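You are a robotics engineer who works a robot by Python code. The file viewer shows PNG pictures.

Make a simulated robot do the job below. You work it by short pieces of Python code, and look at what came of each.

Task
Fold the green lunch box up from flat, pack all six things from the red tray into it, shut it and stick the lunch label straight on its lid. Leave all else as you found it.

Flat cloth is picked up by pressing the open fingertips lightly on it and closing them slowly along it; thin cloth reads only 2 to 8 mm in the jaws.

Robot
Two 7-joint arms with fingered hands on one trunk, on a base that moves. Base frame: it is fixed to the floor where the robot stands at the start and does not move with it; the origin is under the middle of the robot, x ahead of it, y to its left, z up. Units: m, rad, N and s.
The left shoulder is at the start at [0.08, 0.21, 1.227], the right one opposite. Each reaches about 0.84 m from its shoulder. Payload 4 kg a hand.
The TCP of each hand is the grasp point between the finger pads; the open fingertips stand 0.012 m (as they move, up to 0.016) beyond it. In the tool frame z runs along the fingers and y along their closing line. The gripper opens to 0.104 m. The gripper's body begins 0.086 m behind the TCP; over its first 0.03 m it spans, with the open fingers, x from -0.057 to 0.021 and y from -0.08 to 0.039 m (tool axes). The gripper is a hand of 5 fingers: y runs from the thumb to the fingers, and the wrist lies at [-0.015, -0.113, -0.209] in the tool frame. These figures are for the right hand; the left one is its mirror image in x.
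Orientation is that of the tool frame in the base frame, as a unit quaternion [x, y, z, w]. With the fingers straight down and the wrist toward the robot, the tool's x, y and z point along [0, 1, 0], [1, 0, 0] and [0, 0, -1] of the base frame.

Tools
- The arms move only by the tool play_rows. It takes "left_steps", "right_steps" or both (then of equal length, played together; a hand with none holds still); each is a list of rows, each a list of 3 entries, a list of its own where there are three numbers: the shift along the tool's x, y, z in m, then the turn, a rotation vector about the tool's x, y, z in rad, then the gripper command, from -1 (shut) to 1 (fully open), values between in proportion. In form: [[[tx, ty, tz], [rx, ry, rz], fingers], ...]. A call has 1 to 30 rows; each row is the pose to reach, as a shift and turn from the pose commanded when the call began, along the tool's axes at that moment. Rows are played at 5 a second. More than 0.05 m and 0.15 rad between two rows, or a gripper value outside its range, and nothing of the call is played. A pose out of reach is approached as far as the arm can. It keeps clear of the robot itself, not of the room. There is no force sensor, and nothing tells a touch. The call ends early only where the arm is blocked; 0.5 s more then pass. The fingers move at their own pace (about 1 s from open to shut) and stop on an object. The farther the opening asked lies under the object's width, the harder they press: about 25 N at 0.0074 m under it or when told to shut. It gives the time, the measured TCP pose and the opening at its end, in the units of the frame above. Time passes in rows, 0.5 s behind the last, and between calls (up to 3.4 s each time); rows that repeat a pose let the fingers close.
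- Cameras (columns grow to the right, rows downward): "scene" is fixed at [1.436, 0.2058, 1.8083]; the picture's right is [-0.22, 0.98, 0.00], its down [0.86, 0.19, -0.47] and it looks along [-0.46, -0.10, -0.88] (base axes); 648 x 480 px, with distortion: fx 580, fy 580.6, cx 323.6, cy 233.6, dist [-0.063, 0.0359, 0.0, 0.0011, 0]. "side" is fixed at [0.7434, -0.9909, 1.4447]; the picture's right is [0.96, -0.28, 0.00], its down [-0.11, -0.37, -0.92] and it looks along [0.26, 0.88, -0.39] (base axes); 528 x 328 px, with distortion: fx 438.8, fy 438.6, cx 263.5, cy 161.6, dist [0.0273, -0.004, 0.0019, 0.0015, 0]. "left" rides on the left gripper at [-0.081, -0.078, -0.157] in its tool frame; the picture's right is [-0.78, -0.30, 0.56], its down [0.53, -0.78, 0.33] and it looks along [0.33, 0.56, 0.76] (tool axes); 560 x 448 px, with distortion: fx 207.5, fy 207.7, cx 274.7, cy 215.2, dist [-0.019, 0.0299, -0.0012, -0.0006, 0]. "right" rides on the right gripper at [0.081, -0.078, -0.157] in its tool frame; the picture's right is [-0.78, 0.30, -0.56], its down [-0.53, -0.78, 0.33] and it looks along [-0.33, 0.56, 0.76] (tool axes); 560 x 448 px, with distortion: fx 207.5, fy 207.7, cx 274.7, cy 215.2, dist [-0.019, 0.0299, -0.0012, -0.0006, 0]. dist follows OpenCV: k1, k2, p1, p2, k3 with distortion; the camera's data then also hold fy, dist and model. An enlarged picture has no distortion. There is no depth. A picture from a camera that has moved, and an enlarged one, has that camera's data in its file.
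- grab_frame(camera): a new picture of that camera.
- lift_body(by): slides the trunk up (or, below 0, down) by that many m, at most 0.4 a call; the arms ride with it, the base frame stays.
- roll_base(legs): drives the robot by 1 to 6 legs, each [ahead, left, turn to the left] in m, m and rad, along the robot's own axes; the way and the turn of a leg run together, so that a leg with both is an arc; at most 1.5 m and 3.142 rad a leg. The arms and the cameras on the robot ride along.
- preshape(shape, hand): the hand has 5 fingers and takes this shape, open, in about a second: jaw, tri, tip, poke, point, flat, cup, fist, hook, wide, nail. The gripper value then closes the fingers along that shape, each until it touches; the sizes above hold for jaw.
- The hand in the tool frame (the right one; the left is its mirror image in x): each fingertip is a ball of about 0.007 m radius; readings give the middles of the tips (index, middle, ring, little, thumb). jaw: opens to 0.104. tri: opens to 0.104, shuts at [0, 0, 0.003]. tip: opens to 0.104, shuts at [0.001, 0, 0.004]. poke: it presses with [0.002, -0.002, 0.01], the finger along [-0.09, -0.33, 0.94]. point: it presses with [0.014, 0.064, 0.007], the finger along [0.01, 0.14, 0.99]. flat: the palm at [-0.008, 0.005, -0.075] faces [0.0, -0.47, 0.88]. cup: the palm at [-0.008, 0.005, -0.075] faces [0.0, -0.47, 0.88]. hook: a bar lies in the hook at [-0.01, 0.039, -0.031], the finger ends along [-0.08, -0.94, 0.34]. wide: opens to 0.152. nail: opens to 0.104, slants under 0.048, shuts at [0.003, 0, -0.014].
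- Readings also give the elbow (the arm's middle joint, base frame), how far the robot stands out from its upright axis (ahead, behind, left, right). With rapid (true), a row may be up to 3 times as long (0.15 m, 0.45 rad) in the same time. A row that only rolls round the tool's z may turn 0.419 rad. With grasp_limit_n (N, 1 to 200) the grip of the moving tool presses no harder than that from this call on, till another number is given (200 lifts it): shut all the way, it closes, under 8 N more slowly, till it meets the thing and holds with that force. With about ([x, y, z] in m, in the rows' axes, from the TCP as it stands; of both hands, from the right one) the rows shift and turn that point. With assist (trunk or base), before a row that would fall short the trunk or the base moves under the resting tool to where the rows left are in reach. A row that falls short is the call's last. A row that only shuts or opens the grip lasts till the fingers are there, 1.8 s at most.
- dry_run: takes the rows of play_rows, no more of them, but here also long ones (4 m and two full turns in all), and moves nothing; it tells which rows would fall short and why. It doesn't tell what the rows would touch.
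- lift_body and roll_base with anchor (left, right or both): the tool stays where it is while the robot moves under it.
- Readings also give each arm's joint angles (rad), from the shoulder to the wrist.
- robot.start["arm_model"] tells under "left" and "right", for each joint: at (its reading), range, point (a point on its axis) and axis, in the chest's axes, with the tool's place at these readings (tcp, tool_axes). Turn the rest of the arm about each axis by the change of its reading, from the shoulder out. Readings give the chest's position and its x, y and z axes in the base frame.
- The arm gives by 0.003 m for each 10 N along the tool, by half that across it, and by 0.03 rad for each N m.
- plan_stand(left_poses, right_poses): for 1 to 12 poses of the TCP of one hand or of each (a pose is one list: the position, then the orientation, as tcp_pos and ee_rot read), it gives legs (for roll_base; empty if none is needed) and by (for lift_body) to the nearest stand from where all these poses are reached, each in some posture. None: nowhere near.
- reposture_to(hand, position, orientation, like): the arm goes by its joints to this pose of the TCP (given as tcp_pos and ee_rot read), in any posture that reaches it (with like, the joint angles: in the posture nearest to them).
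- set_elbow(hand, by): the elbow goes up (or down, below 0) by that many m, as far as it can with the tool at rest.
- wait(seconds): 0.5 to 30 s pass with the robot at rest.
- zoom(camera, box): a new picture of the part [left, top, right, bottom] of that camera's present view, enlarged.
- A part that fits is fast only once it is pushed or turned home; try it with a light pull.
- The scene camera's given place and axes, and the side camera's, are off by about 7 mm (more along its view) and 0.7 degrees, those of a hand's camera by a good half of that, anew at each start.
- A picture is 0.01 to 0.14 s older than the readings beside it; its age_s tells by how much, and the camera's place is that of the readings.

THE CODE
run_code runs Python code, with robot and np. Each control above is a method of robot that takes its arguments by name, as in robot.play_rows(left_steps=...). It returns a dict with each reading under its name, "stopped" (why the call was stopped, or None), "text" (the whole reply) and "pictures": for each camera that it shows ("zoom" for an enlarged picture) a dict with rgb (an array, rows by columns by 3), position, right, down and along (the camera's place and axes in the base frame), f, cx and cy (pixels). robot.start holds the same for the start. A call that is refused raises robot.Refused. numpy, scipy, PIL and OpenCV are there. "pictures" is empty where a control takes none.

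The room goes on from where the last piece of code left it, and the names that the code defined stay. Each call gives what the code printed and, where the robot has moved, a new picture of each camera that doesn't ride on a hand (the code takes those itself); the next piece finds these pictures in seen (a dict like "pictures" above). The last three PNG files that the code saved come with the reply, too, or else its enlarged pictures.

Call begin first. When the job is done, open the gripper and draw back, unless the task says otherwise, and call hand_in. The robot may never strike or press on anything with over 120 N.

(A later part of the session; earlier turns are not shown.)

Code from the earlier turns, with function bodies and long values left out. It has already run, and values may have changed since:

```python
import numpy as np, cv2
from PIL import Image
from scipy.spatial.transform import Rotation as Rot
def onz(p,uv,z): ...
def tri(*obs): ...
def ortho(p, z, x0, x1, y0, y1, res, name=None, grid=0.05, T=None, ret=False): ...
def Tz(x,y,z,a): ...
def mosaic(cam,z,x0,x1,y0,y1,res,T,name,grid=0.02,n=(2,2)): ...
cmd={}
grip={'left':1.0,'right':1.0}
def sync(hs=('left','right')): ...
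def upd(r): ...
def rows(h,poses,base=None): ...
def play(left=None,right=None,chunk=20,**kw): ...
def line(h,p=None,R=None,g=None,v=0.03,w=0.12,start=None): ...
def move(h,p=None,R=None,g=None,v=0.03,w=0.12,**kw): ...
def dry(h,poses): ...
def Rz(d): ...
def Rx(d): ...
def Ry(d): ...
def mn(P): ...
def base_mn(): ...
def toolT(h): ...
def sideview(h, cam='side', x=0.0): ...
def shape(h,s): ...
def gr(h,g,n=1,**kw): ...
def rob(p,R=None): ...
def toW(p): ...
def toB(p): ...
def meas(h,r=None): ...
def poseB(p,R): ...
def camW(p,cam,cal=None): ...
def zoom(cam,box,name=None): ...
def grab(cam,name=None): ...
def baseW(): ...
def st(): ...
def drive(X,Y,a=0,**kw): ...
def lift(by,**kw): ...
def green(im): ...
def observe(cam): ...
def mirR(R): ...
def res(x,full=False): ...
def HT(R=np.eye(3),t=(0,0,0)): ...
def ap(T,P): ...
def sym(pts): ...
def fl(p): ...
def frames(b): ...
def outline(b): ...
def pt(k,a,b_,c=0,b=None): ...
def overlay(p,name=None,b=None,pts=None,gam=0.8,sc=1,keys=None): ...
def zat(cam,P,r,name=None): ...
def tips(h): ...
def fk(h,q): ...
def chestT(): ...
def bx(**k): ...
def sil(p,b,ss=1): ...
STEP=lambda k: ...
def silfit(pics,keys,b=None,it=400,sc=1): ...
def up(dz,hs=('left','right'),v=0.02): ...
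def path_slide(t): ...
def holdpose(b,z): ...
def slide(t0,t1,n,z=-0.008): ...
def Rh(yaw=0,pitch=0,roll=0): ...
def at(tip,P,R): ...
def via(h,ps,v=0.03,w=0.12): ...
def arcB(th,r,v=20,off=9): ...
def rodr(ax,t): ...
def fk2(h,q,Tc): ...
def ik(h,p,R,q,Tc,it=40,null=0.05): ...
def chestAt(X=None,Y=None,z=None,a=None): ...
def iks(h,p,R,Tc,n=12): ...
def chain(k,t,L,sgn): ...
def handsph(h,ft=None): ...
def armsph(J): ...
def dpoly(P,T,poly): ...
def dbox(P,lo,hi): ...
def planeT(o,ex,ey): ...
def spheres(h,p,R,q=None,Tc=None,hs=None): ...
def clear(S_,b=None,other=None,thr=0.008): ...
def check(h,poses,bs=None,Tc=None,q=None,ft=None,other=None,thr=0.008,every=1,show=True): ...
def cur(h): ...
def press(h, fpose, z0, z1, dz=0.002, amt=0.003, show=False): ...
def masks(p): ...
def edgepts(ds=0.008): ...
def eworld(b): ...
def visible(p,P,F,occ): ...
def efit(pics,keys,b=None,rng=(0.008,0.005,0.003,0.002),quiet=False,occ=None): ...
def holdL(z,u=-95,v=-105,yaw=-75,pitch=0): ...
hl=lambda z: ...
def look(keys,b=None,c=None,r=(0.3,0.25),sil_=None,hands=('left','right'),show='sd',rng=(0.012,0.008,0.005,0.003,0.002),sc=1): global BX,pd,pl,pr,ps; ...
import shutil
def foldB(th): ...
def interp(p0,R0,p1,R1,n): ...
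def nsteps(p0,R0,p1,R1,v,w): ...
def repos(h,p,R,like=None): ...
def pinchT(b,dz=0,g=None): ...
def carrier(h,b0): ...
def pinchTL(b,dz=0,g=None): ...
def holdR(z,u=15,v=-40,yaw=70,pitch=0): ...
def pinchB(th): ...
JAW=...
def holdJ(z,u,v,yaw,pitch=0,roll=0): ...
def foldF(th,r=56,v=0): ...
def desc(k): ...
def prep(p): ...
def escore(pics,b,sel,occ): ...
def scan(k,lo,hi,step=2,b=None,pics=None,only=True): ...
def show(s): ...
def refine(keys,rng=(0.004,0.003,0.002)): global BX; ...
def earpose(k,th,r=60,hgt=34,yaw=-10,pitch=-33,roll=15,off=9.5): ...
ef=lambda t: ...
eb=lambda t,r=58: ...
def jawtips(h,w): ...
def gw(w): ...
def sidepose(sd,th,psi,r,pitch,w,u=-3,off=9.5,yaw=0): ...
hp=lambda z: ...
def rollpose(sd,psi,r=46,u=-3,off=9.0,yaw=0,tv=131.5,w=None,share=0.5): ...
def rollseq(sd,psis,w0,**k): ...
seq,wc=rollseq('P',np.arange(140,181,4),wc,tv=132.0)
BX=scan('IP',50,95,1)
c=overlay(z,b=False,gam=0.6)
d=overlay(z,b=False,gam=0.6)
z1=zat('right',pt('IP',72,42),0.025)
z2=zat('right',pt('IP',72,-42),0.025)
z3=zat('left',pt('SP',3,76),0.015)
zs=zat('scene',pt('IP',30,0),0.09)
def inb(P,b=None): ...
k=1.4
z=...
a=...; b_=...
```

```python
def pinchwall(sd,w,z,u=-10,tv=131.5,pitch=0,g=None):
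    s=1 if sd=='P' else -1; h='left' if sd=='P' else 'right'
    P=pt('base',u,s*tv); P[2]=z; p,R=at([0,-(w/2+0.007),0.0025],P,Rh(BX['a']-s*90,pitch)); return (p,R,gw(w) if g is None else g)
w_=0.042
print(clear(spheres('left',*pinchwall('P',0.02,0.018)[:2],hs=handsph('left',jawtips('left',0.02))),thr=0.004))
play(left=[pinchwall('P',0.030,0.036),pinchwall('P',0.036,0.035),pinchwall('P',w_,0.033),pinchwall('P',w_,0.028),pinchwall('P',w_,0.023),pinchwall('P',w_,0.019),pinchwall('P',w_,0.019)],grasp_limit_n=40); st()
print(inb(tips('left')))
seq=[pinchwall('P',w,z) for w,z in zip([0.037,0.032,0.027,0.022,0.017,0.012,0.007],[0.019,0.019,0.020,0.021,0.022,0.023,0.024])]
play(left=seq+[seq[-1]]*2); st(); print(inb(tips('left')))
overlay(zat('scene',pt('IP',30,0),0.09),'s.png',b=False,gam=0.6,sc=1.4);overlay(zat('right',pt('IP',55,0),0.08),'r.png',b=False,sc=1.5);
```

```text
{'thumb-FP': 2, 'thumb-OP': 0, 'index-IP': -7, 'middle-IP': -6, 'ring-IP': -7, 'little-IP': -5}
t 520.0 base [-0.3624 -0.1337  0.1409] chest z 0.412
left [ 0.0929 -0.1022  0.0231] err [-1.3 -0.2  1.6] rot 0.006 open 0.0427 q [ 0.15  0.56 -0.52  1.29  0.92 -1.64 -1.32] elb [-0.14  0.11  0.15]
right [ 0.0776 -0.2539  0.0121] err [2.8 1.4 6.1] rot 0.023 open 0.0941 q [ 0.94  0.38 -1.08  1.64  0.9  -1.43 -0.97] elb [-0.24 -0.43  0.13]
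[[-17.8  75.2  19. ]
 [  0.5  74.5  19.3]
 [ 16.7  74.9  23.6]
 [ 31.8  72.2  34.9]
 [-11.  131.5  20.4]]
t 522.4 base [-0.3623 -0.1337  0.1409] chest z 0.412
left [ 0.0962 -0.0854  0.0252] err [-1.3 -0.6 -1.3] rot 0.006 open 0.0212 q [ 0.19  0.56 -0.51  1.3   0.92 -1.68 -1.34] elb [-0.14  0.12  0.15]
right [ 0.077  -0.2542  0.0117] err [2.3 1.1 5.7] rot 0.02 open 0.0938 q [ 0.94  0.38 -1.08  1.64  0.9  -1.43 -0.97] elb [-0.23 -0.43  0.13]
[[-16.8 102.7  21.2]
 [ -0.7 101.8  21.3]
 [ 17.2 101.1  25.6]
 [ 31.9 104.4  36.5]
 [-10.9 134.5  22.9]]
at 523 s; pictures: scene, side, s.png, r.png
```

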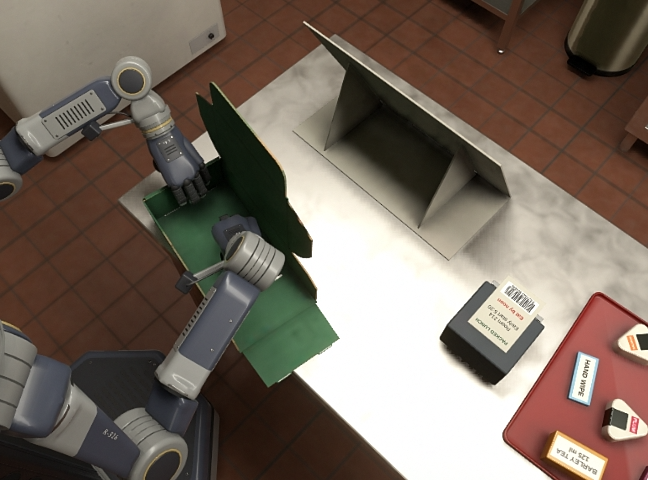

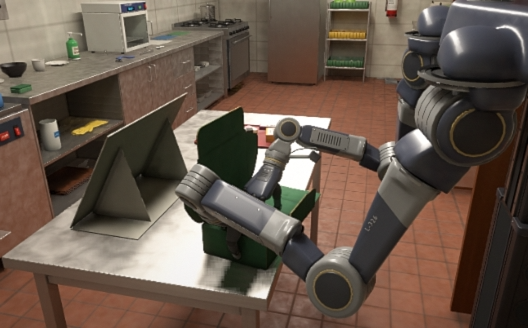

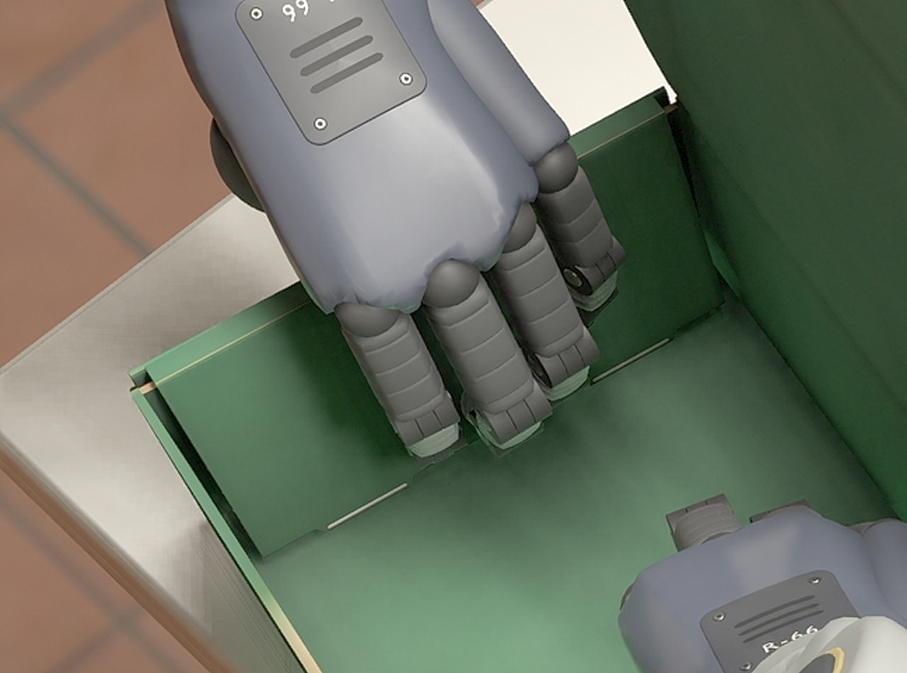

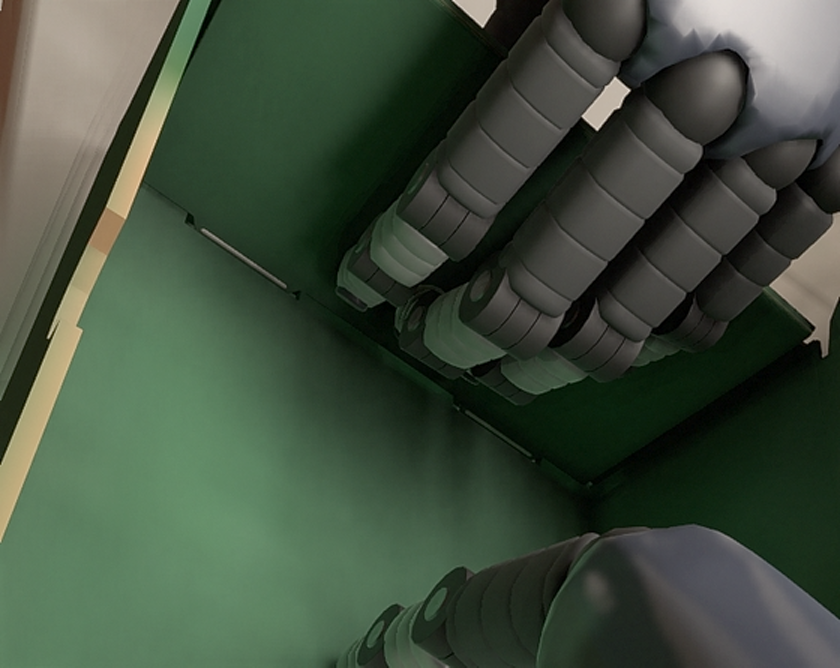

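```python
print(gr('left',-1,1)); print(gr('left',-1,5)); st()
look(['x','y','a','OP','IP','SP','F','B'],bx(IP=88,SP=80),show='',rng=(0.005,0.003,0.002)); print(inb(tips('left')))
def tabs(sd='P',cam=None):
    cam=cam or ('right' if sd=='P' else 'left'); s=1 if sd=='P' else -1
    ims=[overlay(zat(cam,pt('base',u,s*112,3),0.025),b=False,gam=0.5) for u in(-42,42)]
    Image.fromarray(np.hstack(ims)).save('a.png')
tabs(); overlay(zat('scene',pt('IP',30,0),0.09),'s.png',b=False,gam=0.6,sc=1.4); overlay(zat('left',pt('SP',3,76),0.02),'l.png',b=False,gam=0.6);
```

```text
(0.0065, [[-0.0057, 0.0099, 0.0039], [0.0114, 0.011, 0.0042], [0.0265, 0.0115, -0.001], [0.0428, 0.0108, -0.0126], [-0.0013, -0.0078, 0.0025]])
(0.0065, [[-0.0057, 0.0099, 0.0039], [0.0106, 0.0097, 0.0037], [0.0276, 0.0114, -0.0015], [0.0428, 0.0108, -0.0126], [-0.0013, -0.0078, 0.0025]])
t 526.6 base [-0.3623 -0.1337  0.1409] chest z 0.413
left [ 0.0962 -0.0853  0.0274] err [-1.3 -0.5  0.9] rot 0.008 open 0.0065 q [ 0.19  0.57 -0.51  1.3   0.92 -1.68 -1.34] elb [-0.14  0.12  0.15]
right [ 0.0766 -0.2566  0.0128] err [ 1.8 -1.3  6.8] rot 0.023 open 0.1011 q [ 0.94  0.38 -1.08  1.64  0.9  -1.43 -0.98] elb [-0.23 -0.43  0.13]
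edge {'x': 0.0847, 'y': -0.2055, 'a': -10.7, 'OP': 90.3, 'IP': 94.2, 'SP': 76.5, 'F': 86.9, 'B': 89.2} n 1073 med 0.28
[[-16.8 110.3  23.5]
 [ -0.5 110.4  23.8]
 [ 16.4 108.6  29. ]
 [ 31.6 109.1  40.2]
 [-12.3 128.   24.9]]
at 527 s; pictures: scene, side, a.png, s.png, l.png
```

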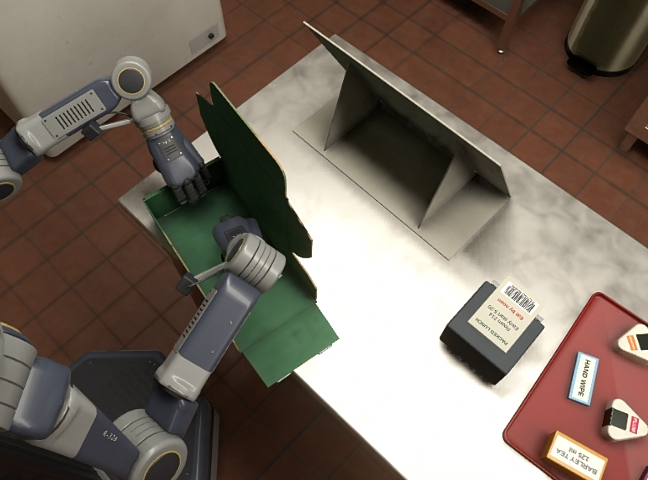

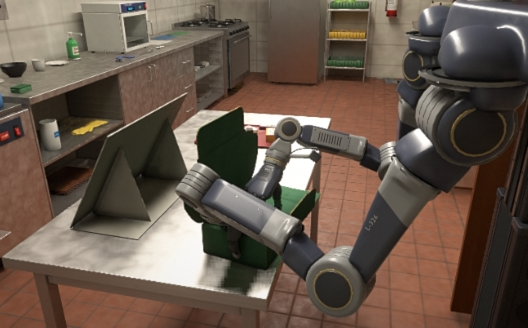

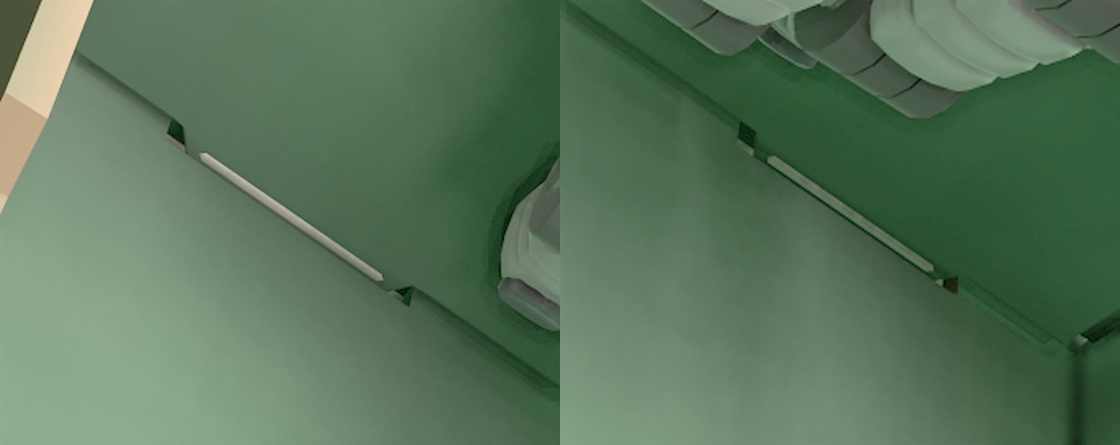

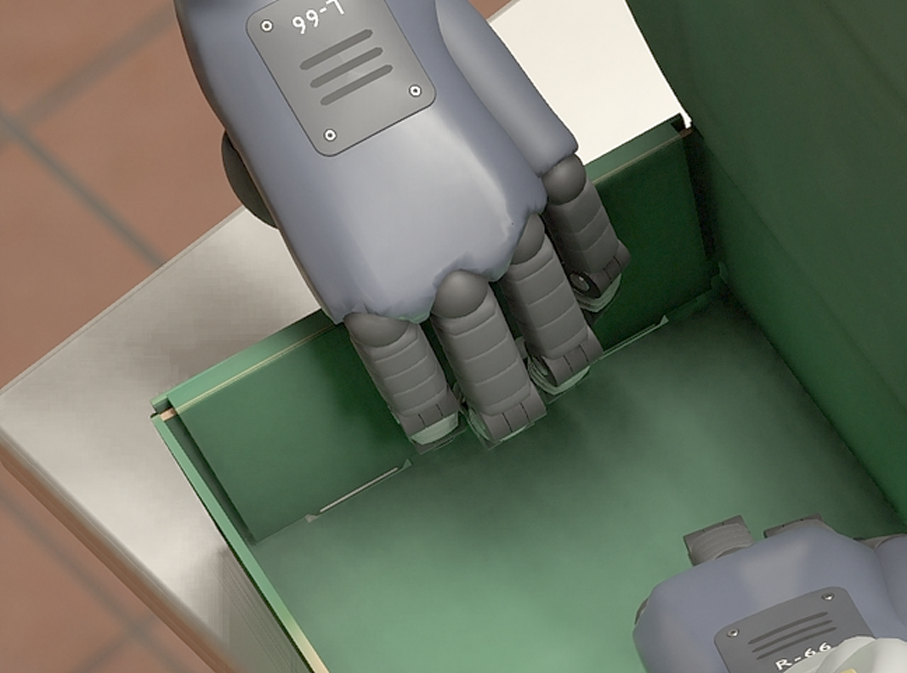

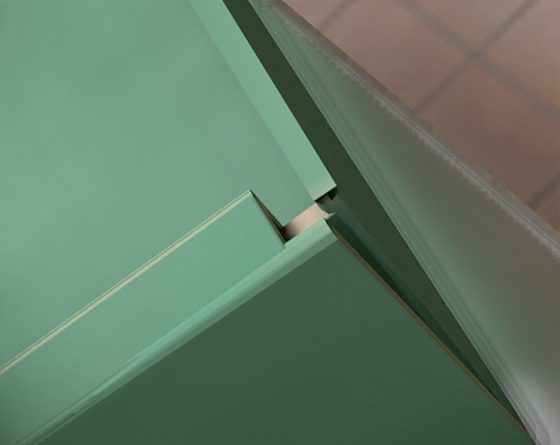

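```python
p,R=cmd['left']
play(left=[(p+[0,0,-0.002],R,-1),(p+[0,0,-0.004],R,-1),(p+[0,0,-0.004],R,-1),(p+[0,0,-0.001],R,-1),(p+[0,0,-0.001],R,gw(0.02)),(p+[0,0,-0.001],R,gw(0.04)),(p+[0,0,-0.001],R,gw(0.04))]); 
upd(robot.wait(seconds=1)); st()
tabs(); overlay(zat('scene',pt('IP',30,0),0.09),'s.png',b=False,gam=0.6,sc=1.4); overlay(zat('left',pt('SP',3,76),0.02),'l.png',b=False,gam=0.6);
```

```text
t 530.5 base [-0.3623 -0.1337  0.1409] chest z 0.413
left [ 0.0959 -0.0853  0.026 ] err [-1.6 -0.5  0.5] rot 0.008 open 0.0383 q [ 0.19  0.56 -0.51  1.3   0.92 -1.68 -1.34] elb [-0.14  0.12  0.15]
right [ 0.0763 -0.2557  0.0138] err [ 1.5 -0.4  7.8] rot 0.025 open 0.0921 q [ 0.94  0.38 -1.08  1.64  0.9  -1.43 -0.97] elb [-0.23 -0.44  0.13]
at 532 s; pictures: scene, side, a.png, s.png, l.png
```

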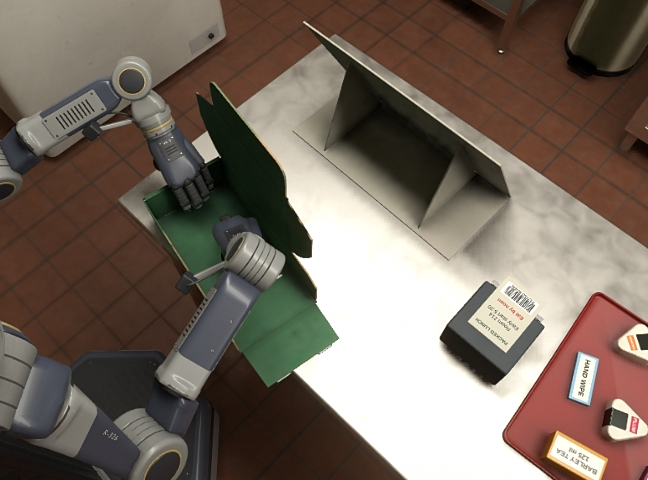

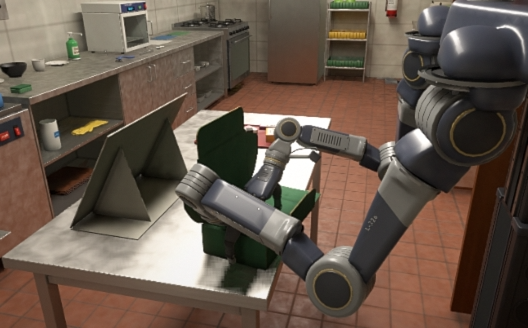

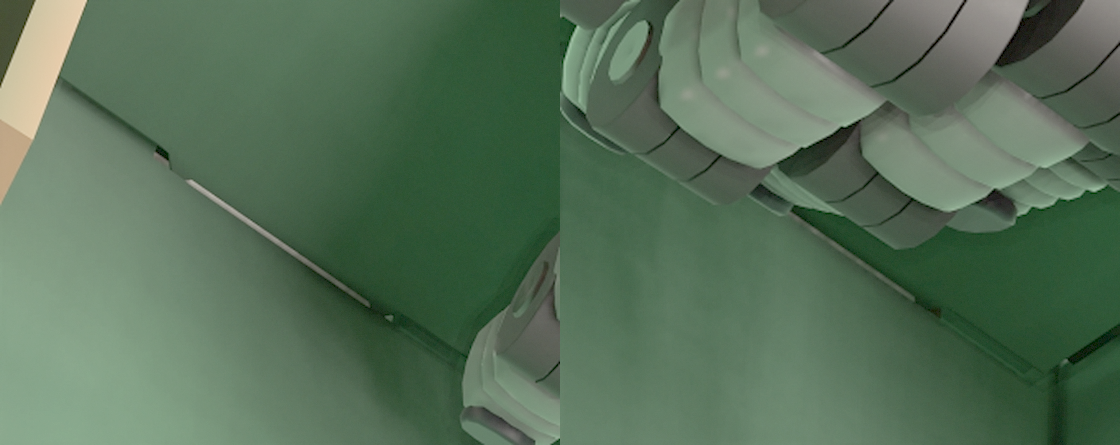

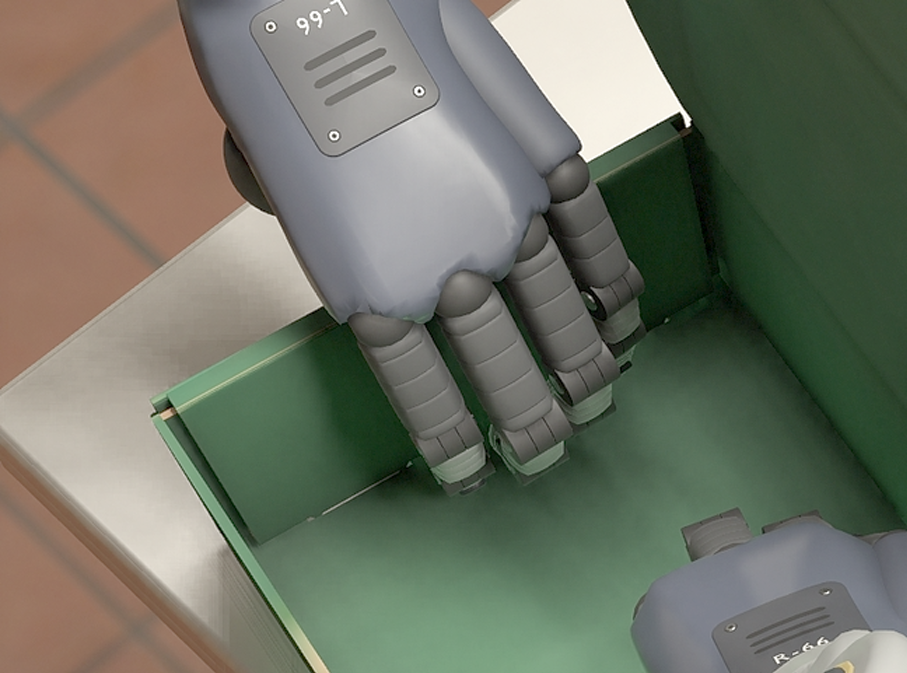

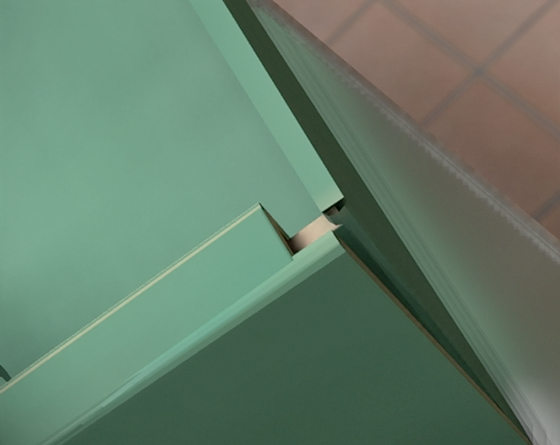

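```python
play(left=via('left',[(cmd['left'][0]+[0,0,0.09],cmd['left'][1]),([0.03,-0.04,0.14],Rh(-70),1.0)],v=0.02),right=via('right',[hp(0.11),([0.0,-0.40,0.14],Rh(40))],v=0.02))
lift(0.09); drive(-0.40,-0.25,0); st()
look(['x','y','a','F','B','L','T'],bx(OP=90,SP=88,IP=91),show='sd')
hl=lambda z: holdJ(z,0,36,-80)
q=check('left',[hl(0.2),hl(0.1),hl(0.012)],thr=0.008); oth=spheres('left',*hl(0.012),q=q,hs=handsph('left',JAW['left'])); print(dry('left',[hl(0.2),hl(0.0)]))
ef=lambda t: earpose('FN',t,r=58,hgt=32,pitch=-20,yaw=-15)
eb=lambda t,r=58: earpose('BN',t,r=r,hgt=34,pitch=-33,yaw=-10)
tt=[-35,0,30,60,90,110,123]
w0=(ef(-35)[0]+[-0.0,-0.03,0.09],ef(0)[1])
q=check('right',[w0]+[ef(t) for t in tt],[BX]+[bx(FN=max(t,0)) for t in tt],other=oth,thr=0.008); print(dry('right',[w0]+[ef(t) for t in tt]))
w=[(ef(50)[0]+[0,-0.05,0.02],eb(0)[1]),eb(-12,100),eb(-14,58)]
q=check('right',w,bx(FN=90),q=q,other=oth,thr=0.01); check('right',[eb(t) for t in tt[1:]],[bx(FN=90,BN=t) for t in tt[1:]],q=q,other=oth,thr=0.008);
```

```text
base [-0.401  -0.2475  0.3701] [0.46, 0.27, 0.302, 0.406]
t 542.2 base [-0.401  -0.2475  0.3701] chest z 0.502
left [-0.007  -0.1576  0.2301] err [0. 0. 0.] rot 0.0 open 0.104 q [ 0.34  0.39 -0.44  1.99  0.79 -1.89 -0.7 ] elb [-0.23  0.    0.21]
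right [-0.0377 -0.5164  0.2316] err [0. 0. 0.] rot 0.0 open 0.0968 q [ 1.37  0.38 -0.85  2.13  0.95 -1.89 -0.66] elb [-0.31 -0.56  0.22]
edge {'x': 0.0848, 'y': -0.2053, 'a': -10.8, 'F': 87.0, 'B': 88.4, 'L': -1.4, 'T': 2.6} n 1929 med 0.3
0 [ 0.092 -0.17   0.2  ]  q [ 0.1  0.7 -0.3  1.4  0.9 -1.8 -1.2] elb [-0.15 -0.01  0.26] {}
1 [ 0.092 -0.17   0.1  ]  q [ 0.   0.5 -0.1  1.2  0.7 -1.7 -1.4] elb [-0.18 -0.03  0.24] {}
2 [ 0.092 -0.17   0.012]  q [ 0.   0.5 -0.1  1.   0.7 -1.4 -1.6] elb [-0.19 -0.03  0.23] {'index-table': 1, 'middle-table': -1, 'ring-table': 4, 'thumb-table': 2, 'index-base': -1, 'middle-base': -3, 'ring-base': 2, 'thumb-base': 0, 'thumb-FP': 3, 'thumb-OP': 6, 'thumb-SP': 2, 'thumb-IP': 0}
every row is in reach
left fingertips at the last pose, as now bent (base frame): [[1.006, -0.071, 0.847], [0.991, -0.062, 0.846], [0.978, -0.053, 0.85], [0.963, -0.047, 0.869], [0.939, -0.169, 0.848]]
0 [-0.119 -0.386  0.139]  q [ 1.3 -0.7 -0.9  2.3 -0.1 -1.7 -0.6] elb [-0.38 -0.27  0.27] {}
1 [-0.119 -0.356  0.049]  q [ 1.1 -0.7 -0.7  2.  -0.  -1.3 -0.6] elb [-0.42 -0.27  0.29] {}
2 [-0.092 -0.378  0.049]  q [ 1.2 -0.6 -0.8  2.   0.  -1.4 -0.6] elb [-0.4  -0.3   0.25] {'index-FN': -2, 'middle-FN': -8, 'ring-FN': 6}
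3 [-0.061 -0.381  0.049]  q [ 1.2 -0.4 -0.9  1.9  0.1 -1.4 -0.5] elb [-0.38 -0.34  0.23] {'index-FN': 0, 'middle-FN': -3}
4 [-0.034 -0.368  0.049]  q [ 1.3 -0.3 -1.1  1.8  0.1 -1.4 -0.3] elb [-0.37 -0.37  0.22] {'index-FN': 0, 'middle-FN': 7}
5 [-0.016 -0.343  0.049]  q [ 1.3 -0.2 -1.3  1.8  0.1 -1.4 -0.1] elb [-0.36 -0.4   0.21] {'index-FN': 0}
6 [-0.013 -0.323  0.049]  q [ 1.3 -0.1 -1.4  1.7  0.1 -1.4  0. ] elb [-0.35 -0.42  0.2 ] {'index-FN': 0}
7 [-0.014 -0.31   0.049]  q [ 1.3 -0.1 -1.4  1.7  0.1 -1.3  0.1] elb [-0.35 -0.43  0.2 ] {'index-FN': 1}
every row is in reach
right fingertips at the last pose, as now bent (base frame): [[1.076, -0.036, 0.882], [1.084, -0.022, 0.876], [1.089, -0.006, 0.876], [1.096, 0.013, 0.89], [1.185, -0.075, 0.913]]
0 [-0.042 -0.424  0.069]  q [ 1.3  0.2 -1.3  1.7  0.5 -1.7  0.1] elb [-0.32 -0.52  0.21] {}
1 [ 0.103 -0.451  0.063]  q [ 0.7  0.8 -1.1  1.1  0.9 -1.4  0.2] elb [-0.18 -0.6   0.28] {}
2 [ 0.105 -0.409  0.063]  q [ 0.6  0.7 -1.1  1.1  0.9 -1.4  0.3] elb [-0.17 -0.59  0.28] {}
0 [ 0.09  -0.41   0.063]  q [ 0.7  0.7 -1.1  1.2  0.8 -1.4  0.3] elb [-0.18 -0.59  0.27] {'index-BN': 2, 'middle-BN': 4}
1 [ 0.061 -0.402  0.063]  q [ 0.8  0.6 -1.2  1.4  0.8 -1.4  0.4] elb [-0.21 -0.59  0.26] {'index-BN': 1}
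2 [ 0.04  -0.38   0.063]  q [ 0.8  0.6 -1.2  1.4  0.7 -1.4  0.4] elb [-0.22 -0.58  0.25] {'index-BN': 1}
3 [ 0.033 -0.35   0.063]  q [ 0.7  0.6 -1.2  1.5  0.7 -1.4  0.5] elb [-0.22 -0.58  0.25] {'index-BN': 0}
4 [ 0.037 -0.33   0.063]  q [ 0.7  0.6 -1.2  1.4  0.7 -1.4  0.6] elb [-0.2  -0.57  0.25] {'index-BN': 0}
5 [ 0.044 -0.318  0.063]  q [ 0.6  0.6 -1.2  1.4  0.7 -1.4  0.6] elb [-0.19 -0.57  0.25] {'index-BN': 0, 'middle-BN': 3}
at 545 s; pictures: scene, side, s.png, d.png
```

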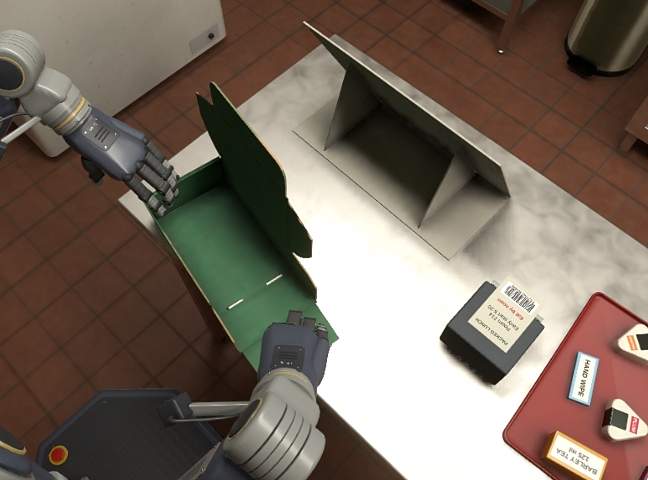

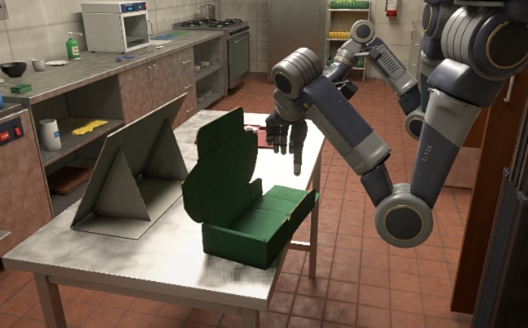

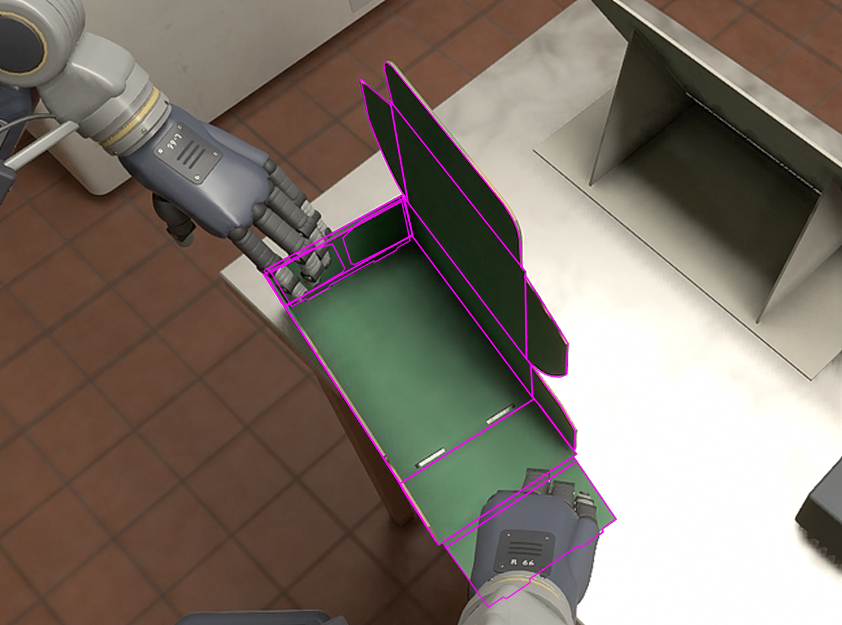

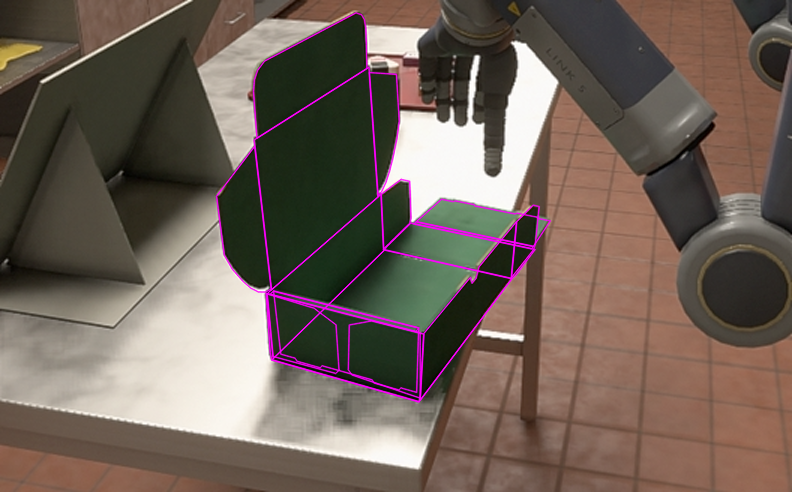

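```python
drive(-0.45,-0.25,0)
hl=lambda z: holdJ(z,0,32,-80)
play(left=via('left',[(hl(0.2)[0],hl(0)[1],gw(0.085)),hl(0.1),hl(0.04)])); zL=press('left',hl,0.018,-0.002,dz=0.003,amt=0.005)
print(inb(tips('left')))
print(dry('right',[w0]+[ef(t) for t in tt]+w+[eb(t) for t in tt[1:]])[:200])
play(right=via('right',[w0])); sync(['right'])
play(right=via('right',[ef(-35)],v=0.02)+[ef(t) for t in np.linspace(-28,123,22)]); st()
look([],show='',r=(0.3,0.2)); BX=scan('FN',80,140)
play(right=via('right',[ef(t) for t in np.arange(115,50,-10)],v=0.015))
look([],show='',r=(0.3,0.2)); BX=scan('FN',50,130); refine(['x','y','a','F','FN']); show('sl')
```

```text
base [-0.4505 -0.2473 -0.0883] [0.458, 0.27, 0.303, 0.405]
press left aim 0.006 lag 7.2 tips z [10.5 10.7 14.1 32.4 10.1]
[[  5.  -24.5  10.5]
 [ 20.9 -23.5  10.7]
 [ 39.  -21.   14.1]
 [ 50.9 -13.   32.4]
 [ -9.2  92.3  10.1]]
every row is in reach
right fingertips at the last pose, as now bent (base frame): [[1.037, -0.001, 0.884], [1.046, 0.012, 0.878], [1.053, 0.028, 0.876], [1.056, 0.048, 0.89], [1.135, -0.036, 0.941]]
t 565.2 base [-0.4502 -0.2473 -0.0883] chest z 0.503
left [ 0.0924 -0.1728  0.0124] err [1.6 1.  6.4] rot 0.029 open 0.0937 q [ 0.13  0.72 -0.43  0.68  0.97 -1.32 -1.62] elb [-0.19 -0.01  0.27]
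right [-0.014  -0.3094  0.0498] err [0.  0.3 1.1] rot 0.006 open 0.1002 q [ 0.76  0.33 -1.24  1.59  0.38 -1.25  0.46] elb [-0.32 -0.53  0.21]
scan FN 126.0 score 0.91 next 0.59 at 110
scan FN 88.0 score 0.95 next 0.50 at 98
edge {'x': 0.0851, 'y': -0.2059, 'a': -10.8, 'F': 87.3, 'FN': 87.7} n 1359 med 0.21
at 569 s; pictures: scene, side, s.png, l.png
```

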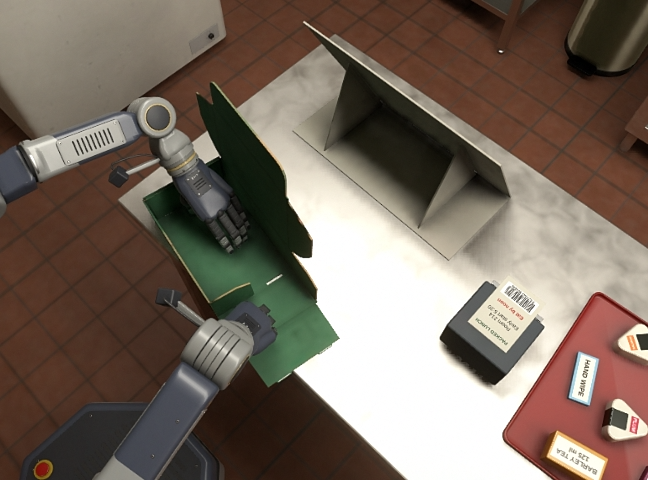

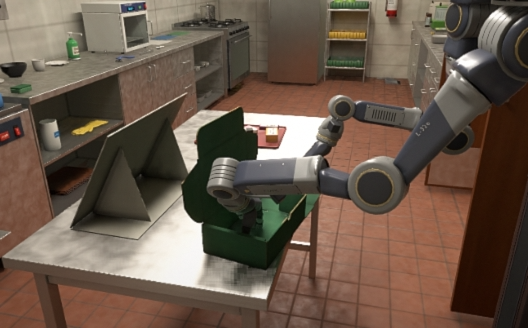

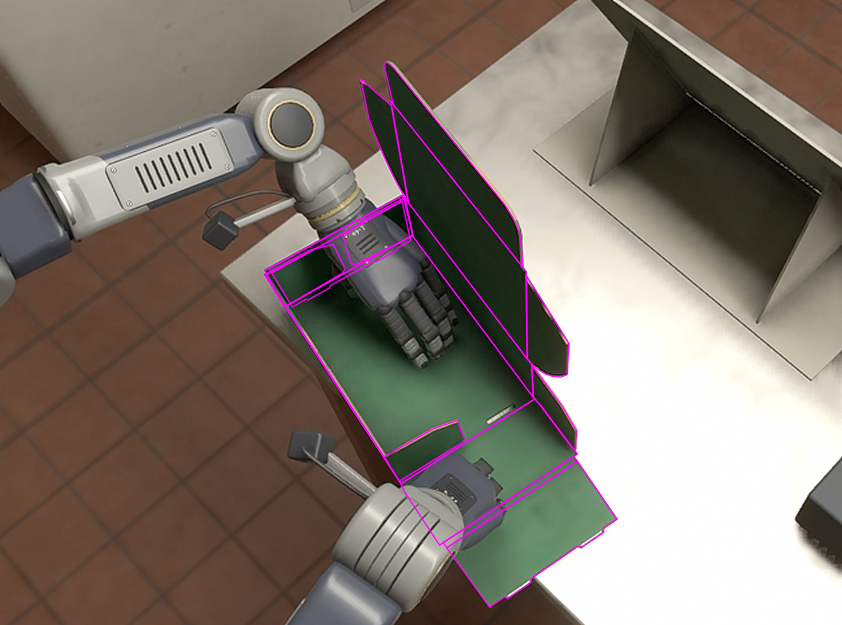

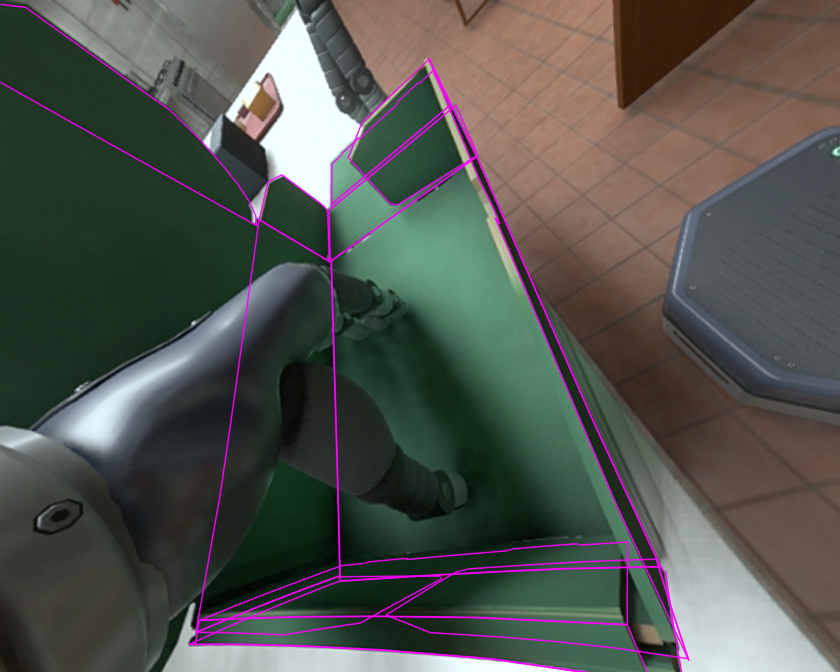

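```python
def rows(h,poses,base=None):
    p0,R0=base or cmd[h]; g=grip[h]; out=[]
    for q in poses:
        if len(q)>2 and q[2] is not None: g=q[2]
        out.append([(R0.T@(np.array(q[0])-p0)).tolist(),Rot.from_matrix(R0.T@q[1]).as_rotvec().tolist(),float(g)])
    return out
play(right=via('right',w[:2])); sync(['right'])
play(right=via('right',w[2:],v=0.015)+[eb(t) for t in np.linspace(-8,123,20)]); st()
look([],show='',r=(0.3,0.2)); BX=scan('BN',80,140)
play(right=via('right',[eb(t) for t in np.arange(116,50,-10)],v=0.015))
look([],show='',r=(0.3,0.2)); BX=scan('BN',50,130); refine(['x','y','a','B','L','BN','FN','F']); show('sl')
```

```text
t 578.6 base [-0.4502 -0.2473 -0.0883] chest z 0.503
left [ 0.0927 -0.1729  0.0123] err [1.9 1.  6.3] rot 0.025 open 0.0933 q [ 0.13  0.72 -0.43  0.68  0.97 -1.32 -1.61] elb [-0.19 -0.    0.26]
right [ 0.0425 -0.3184  0.064 ] err [-1.5  0.7  0.7] rot 0.006 open 0.1032 q [ 0.42  0.7  -1.04  1.19  0.75 -1.37  0.52] elb [-0.21 -0.55  0.27]
scan BN 124.0 score 0.61 next 0.42 at 140
scan BN 86.0 score 0.89 next 0.62 at 76
edge {'x': 0.0853, 'y': -0.2062, 'a': -10.8, 'B': 88.4, 'L': -1.3, 'BN': 85.8, 'FN': 86.9, 'F': 87.1} n 1234 med 0.26
at 582 s; pictures: scene, side, s.png, l.png
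```

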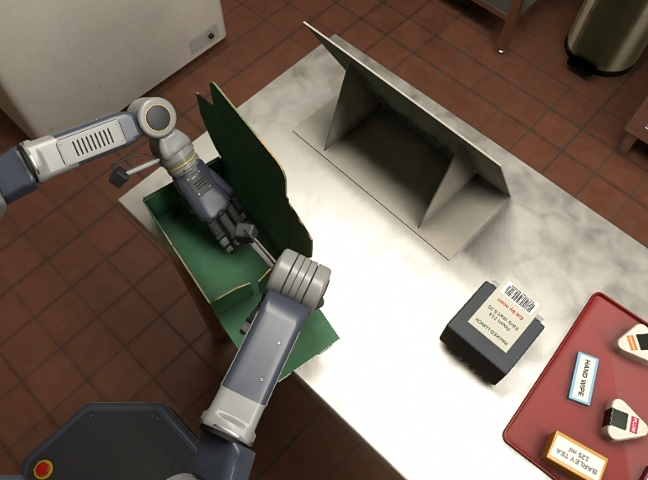

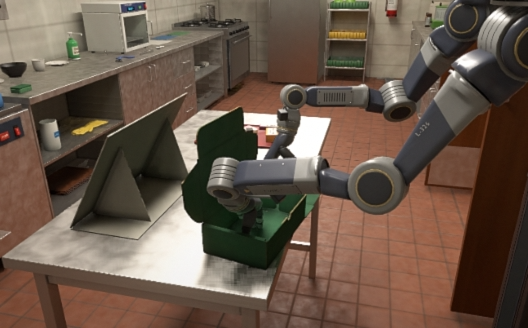

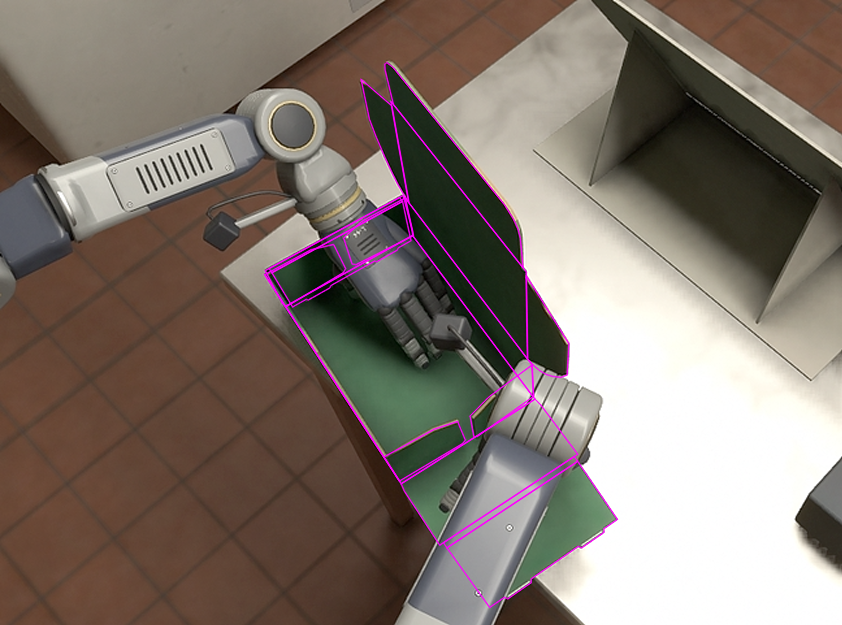

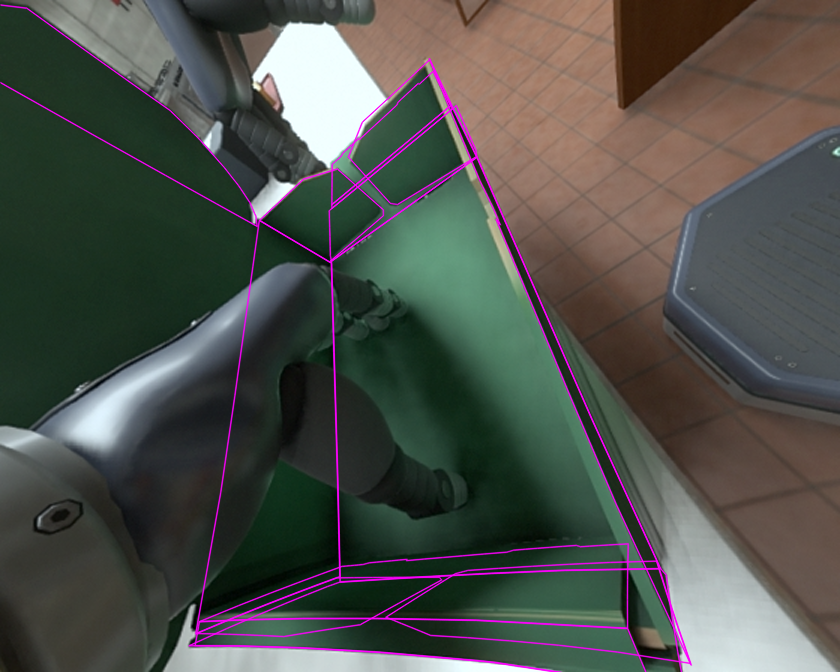

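```python
SN1=[(-14,48,36,-57),(0,48,36,-57),(20,46,34,-54),(45,40,27,-42),(58,36,21,-35),(70,33,18,-30),(80,30,14,-30),(88,28,10,-30)]
L1=[sidepose('N',t,0,52,p_,0.104,u=u_,yaw=y_,off=12) for t,p_,y_,u_ in SN1]
a0=L1[0][0]; w=[([0.0,-0.52,0.12],Rh(20,0)),(a0[0]+[-0.045,-0.03,0.14],a0[1]),(a0[0]+[-0.045,-0.03,0],a0[1])]
q=check('right',w,other=cur('left'))
check('right',[a for a,b in L1],[b if b['ON']>0 else BX for a,b in L1],q=q,other=cur('left'),thr=0.006); print(dry('right',w+[a for a,b in L1]+[rollpose('N',t)[0] for t in (0,45,90,135,180)]))
```

```text
0 [ 0.   -0.52  0.12]  q [ 1.5  0.3 -1.3  1.8  0.6 -1.3 -0.4] elb [-0.38 -0.55  0.22] {}
1 [-0.101 -0.49   0.056]  q [ 1.4 -0.1 -0.3  1.3  1.3 -1.8 -2. ] elb [-0.38 -0.4   0.21] {}
2 [-0.101 -0.49  -0.084]  q [ 1.2  0.2 -0.3  0.4  1.4 -1.6 -2.5] elb [-0.36 -0.5   0.21] {}
0 [-0.056 -0.46  -0.084]  q [ 1.   0.2 -0.3  0.4  1.6 -1.5 -2.5] elb [-0.35 -0.5   0.21] {'middle-IN': 3}
1 [-0.057 -0.467 -0.052]  q [ 1.1  0.1 -0.3  0.7  1.5 -1.5 -2.4] elb [-0.37 -0.47  0.2 ] {'index-IN': 2, 'middle-IN': -8, 'ring-IN': -8, 'little-IN': 3}
2 [-0.054 -0.466 -0.004]  q [ 1.1  0.  -0.3  1.   1.4 -1.5 -2.1] elb [-0.38 -0.44  0.2 ] {'index-IN': 2, 'middle-IN': -8, 'ring-IN': -3}
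3 [-0.036 -0.45   0.052]  q [ 1.   0.  -0.3  1.3  1.3 -1.5 -1.9] elb [-0.38 -0.44  0.2 ] {'index-IN': 1, 'middle-IN': -6, 'ring-IN': 5}
4 [-0.023 -0.436  0.076]  q [ 0.9  0.1 -0.4  1.4  1.3 -1.6 -1.7] elb [-0.37 -0.46  0.2 ] {'index-IN': 1, 'middle-IN': -2}
5 [-0.012 -0.416  0.093]  q [ 0.9  0.1 -0.4  1.4  1.3 -1.5 -1.6] elb [-0.37 -0.47  0.2 ] {'index-IN': 2, 'middle-IN': 1}
6 [-0.006 -0.398  0.104]  q [ 0.8  0.1 -0.5  1.5  1.2 -1.5 -1.5] elb [-0.36 -0.48  0.2 ] {'index-IN': 2, 'middle-IN': 3}
7 [ 0.    -0.383  0.109]  q [ 0.8  0.2 -0.5  1.4  1.2 -1.5 -1.5] elb [-0.34 -0.5   0.21] {'index-IN': 3, 'middle-IN': 3}
every row is in reach
right fingertips at the last pose, as now bent (base frame): [[1.051, -0.054, 0.876], [1.034, -0.046, 0.875], [1.022, -0.036, 0.879], [1.012, -0.025, 0.898], [1.123, 0.034, 0.885]]
at 584 s; pictures: scene, side
```

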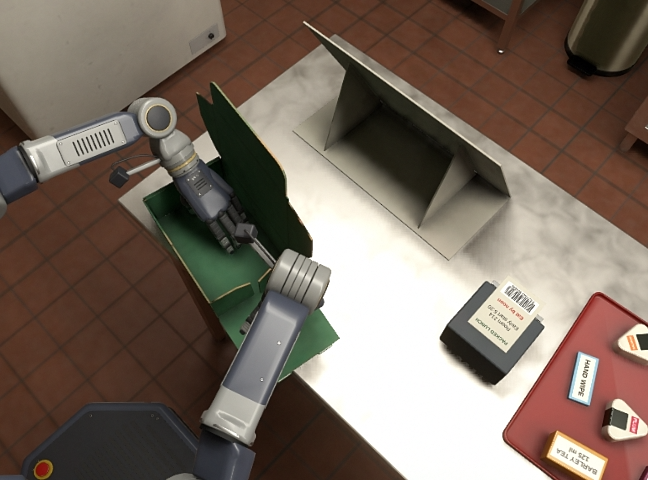

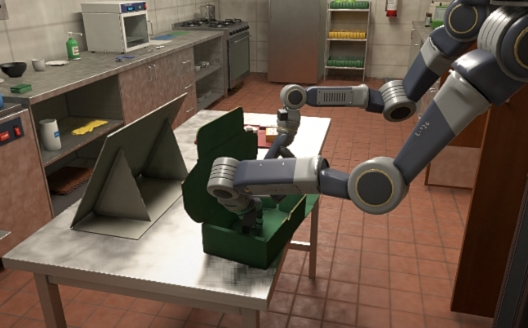

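```python
play(right=via('right',w)); sync(['right'])
play(right=via('right',[L1[0][0]],v=0.012)); print(tips('right'))
play(right=via('right',[a for a,b in L1[1:4]],v=0.012)); 
look([],show=''); BX=scan('ON',0,70); show('s'); shutil.copy('s.png','d1.png')
```

```text
[[-0.0328 -0.4292 -0.0461]
 [-0.0196 -0.4403 -0.0423]
 [-0.0092 -0.4546 -0.0397]
 [-0.0105 -0.476  -0.0288]
 [-0.0859 -0.488  -0.1288]]
scan ON 24.0 score 0.85 next 0.66 at 36
at 596 s; pictures: scene, side, s.png, d1.png
```

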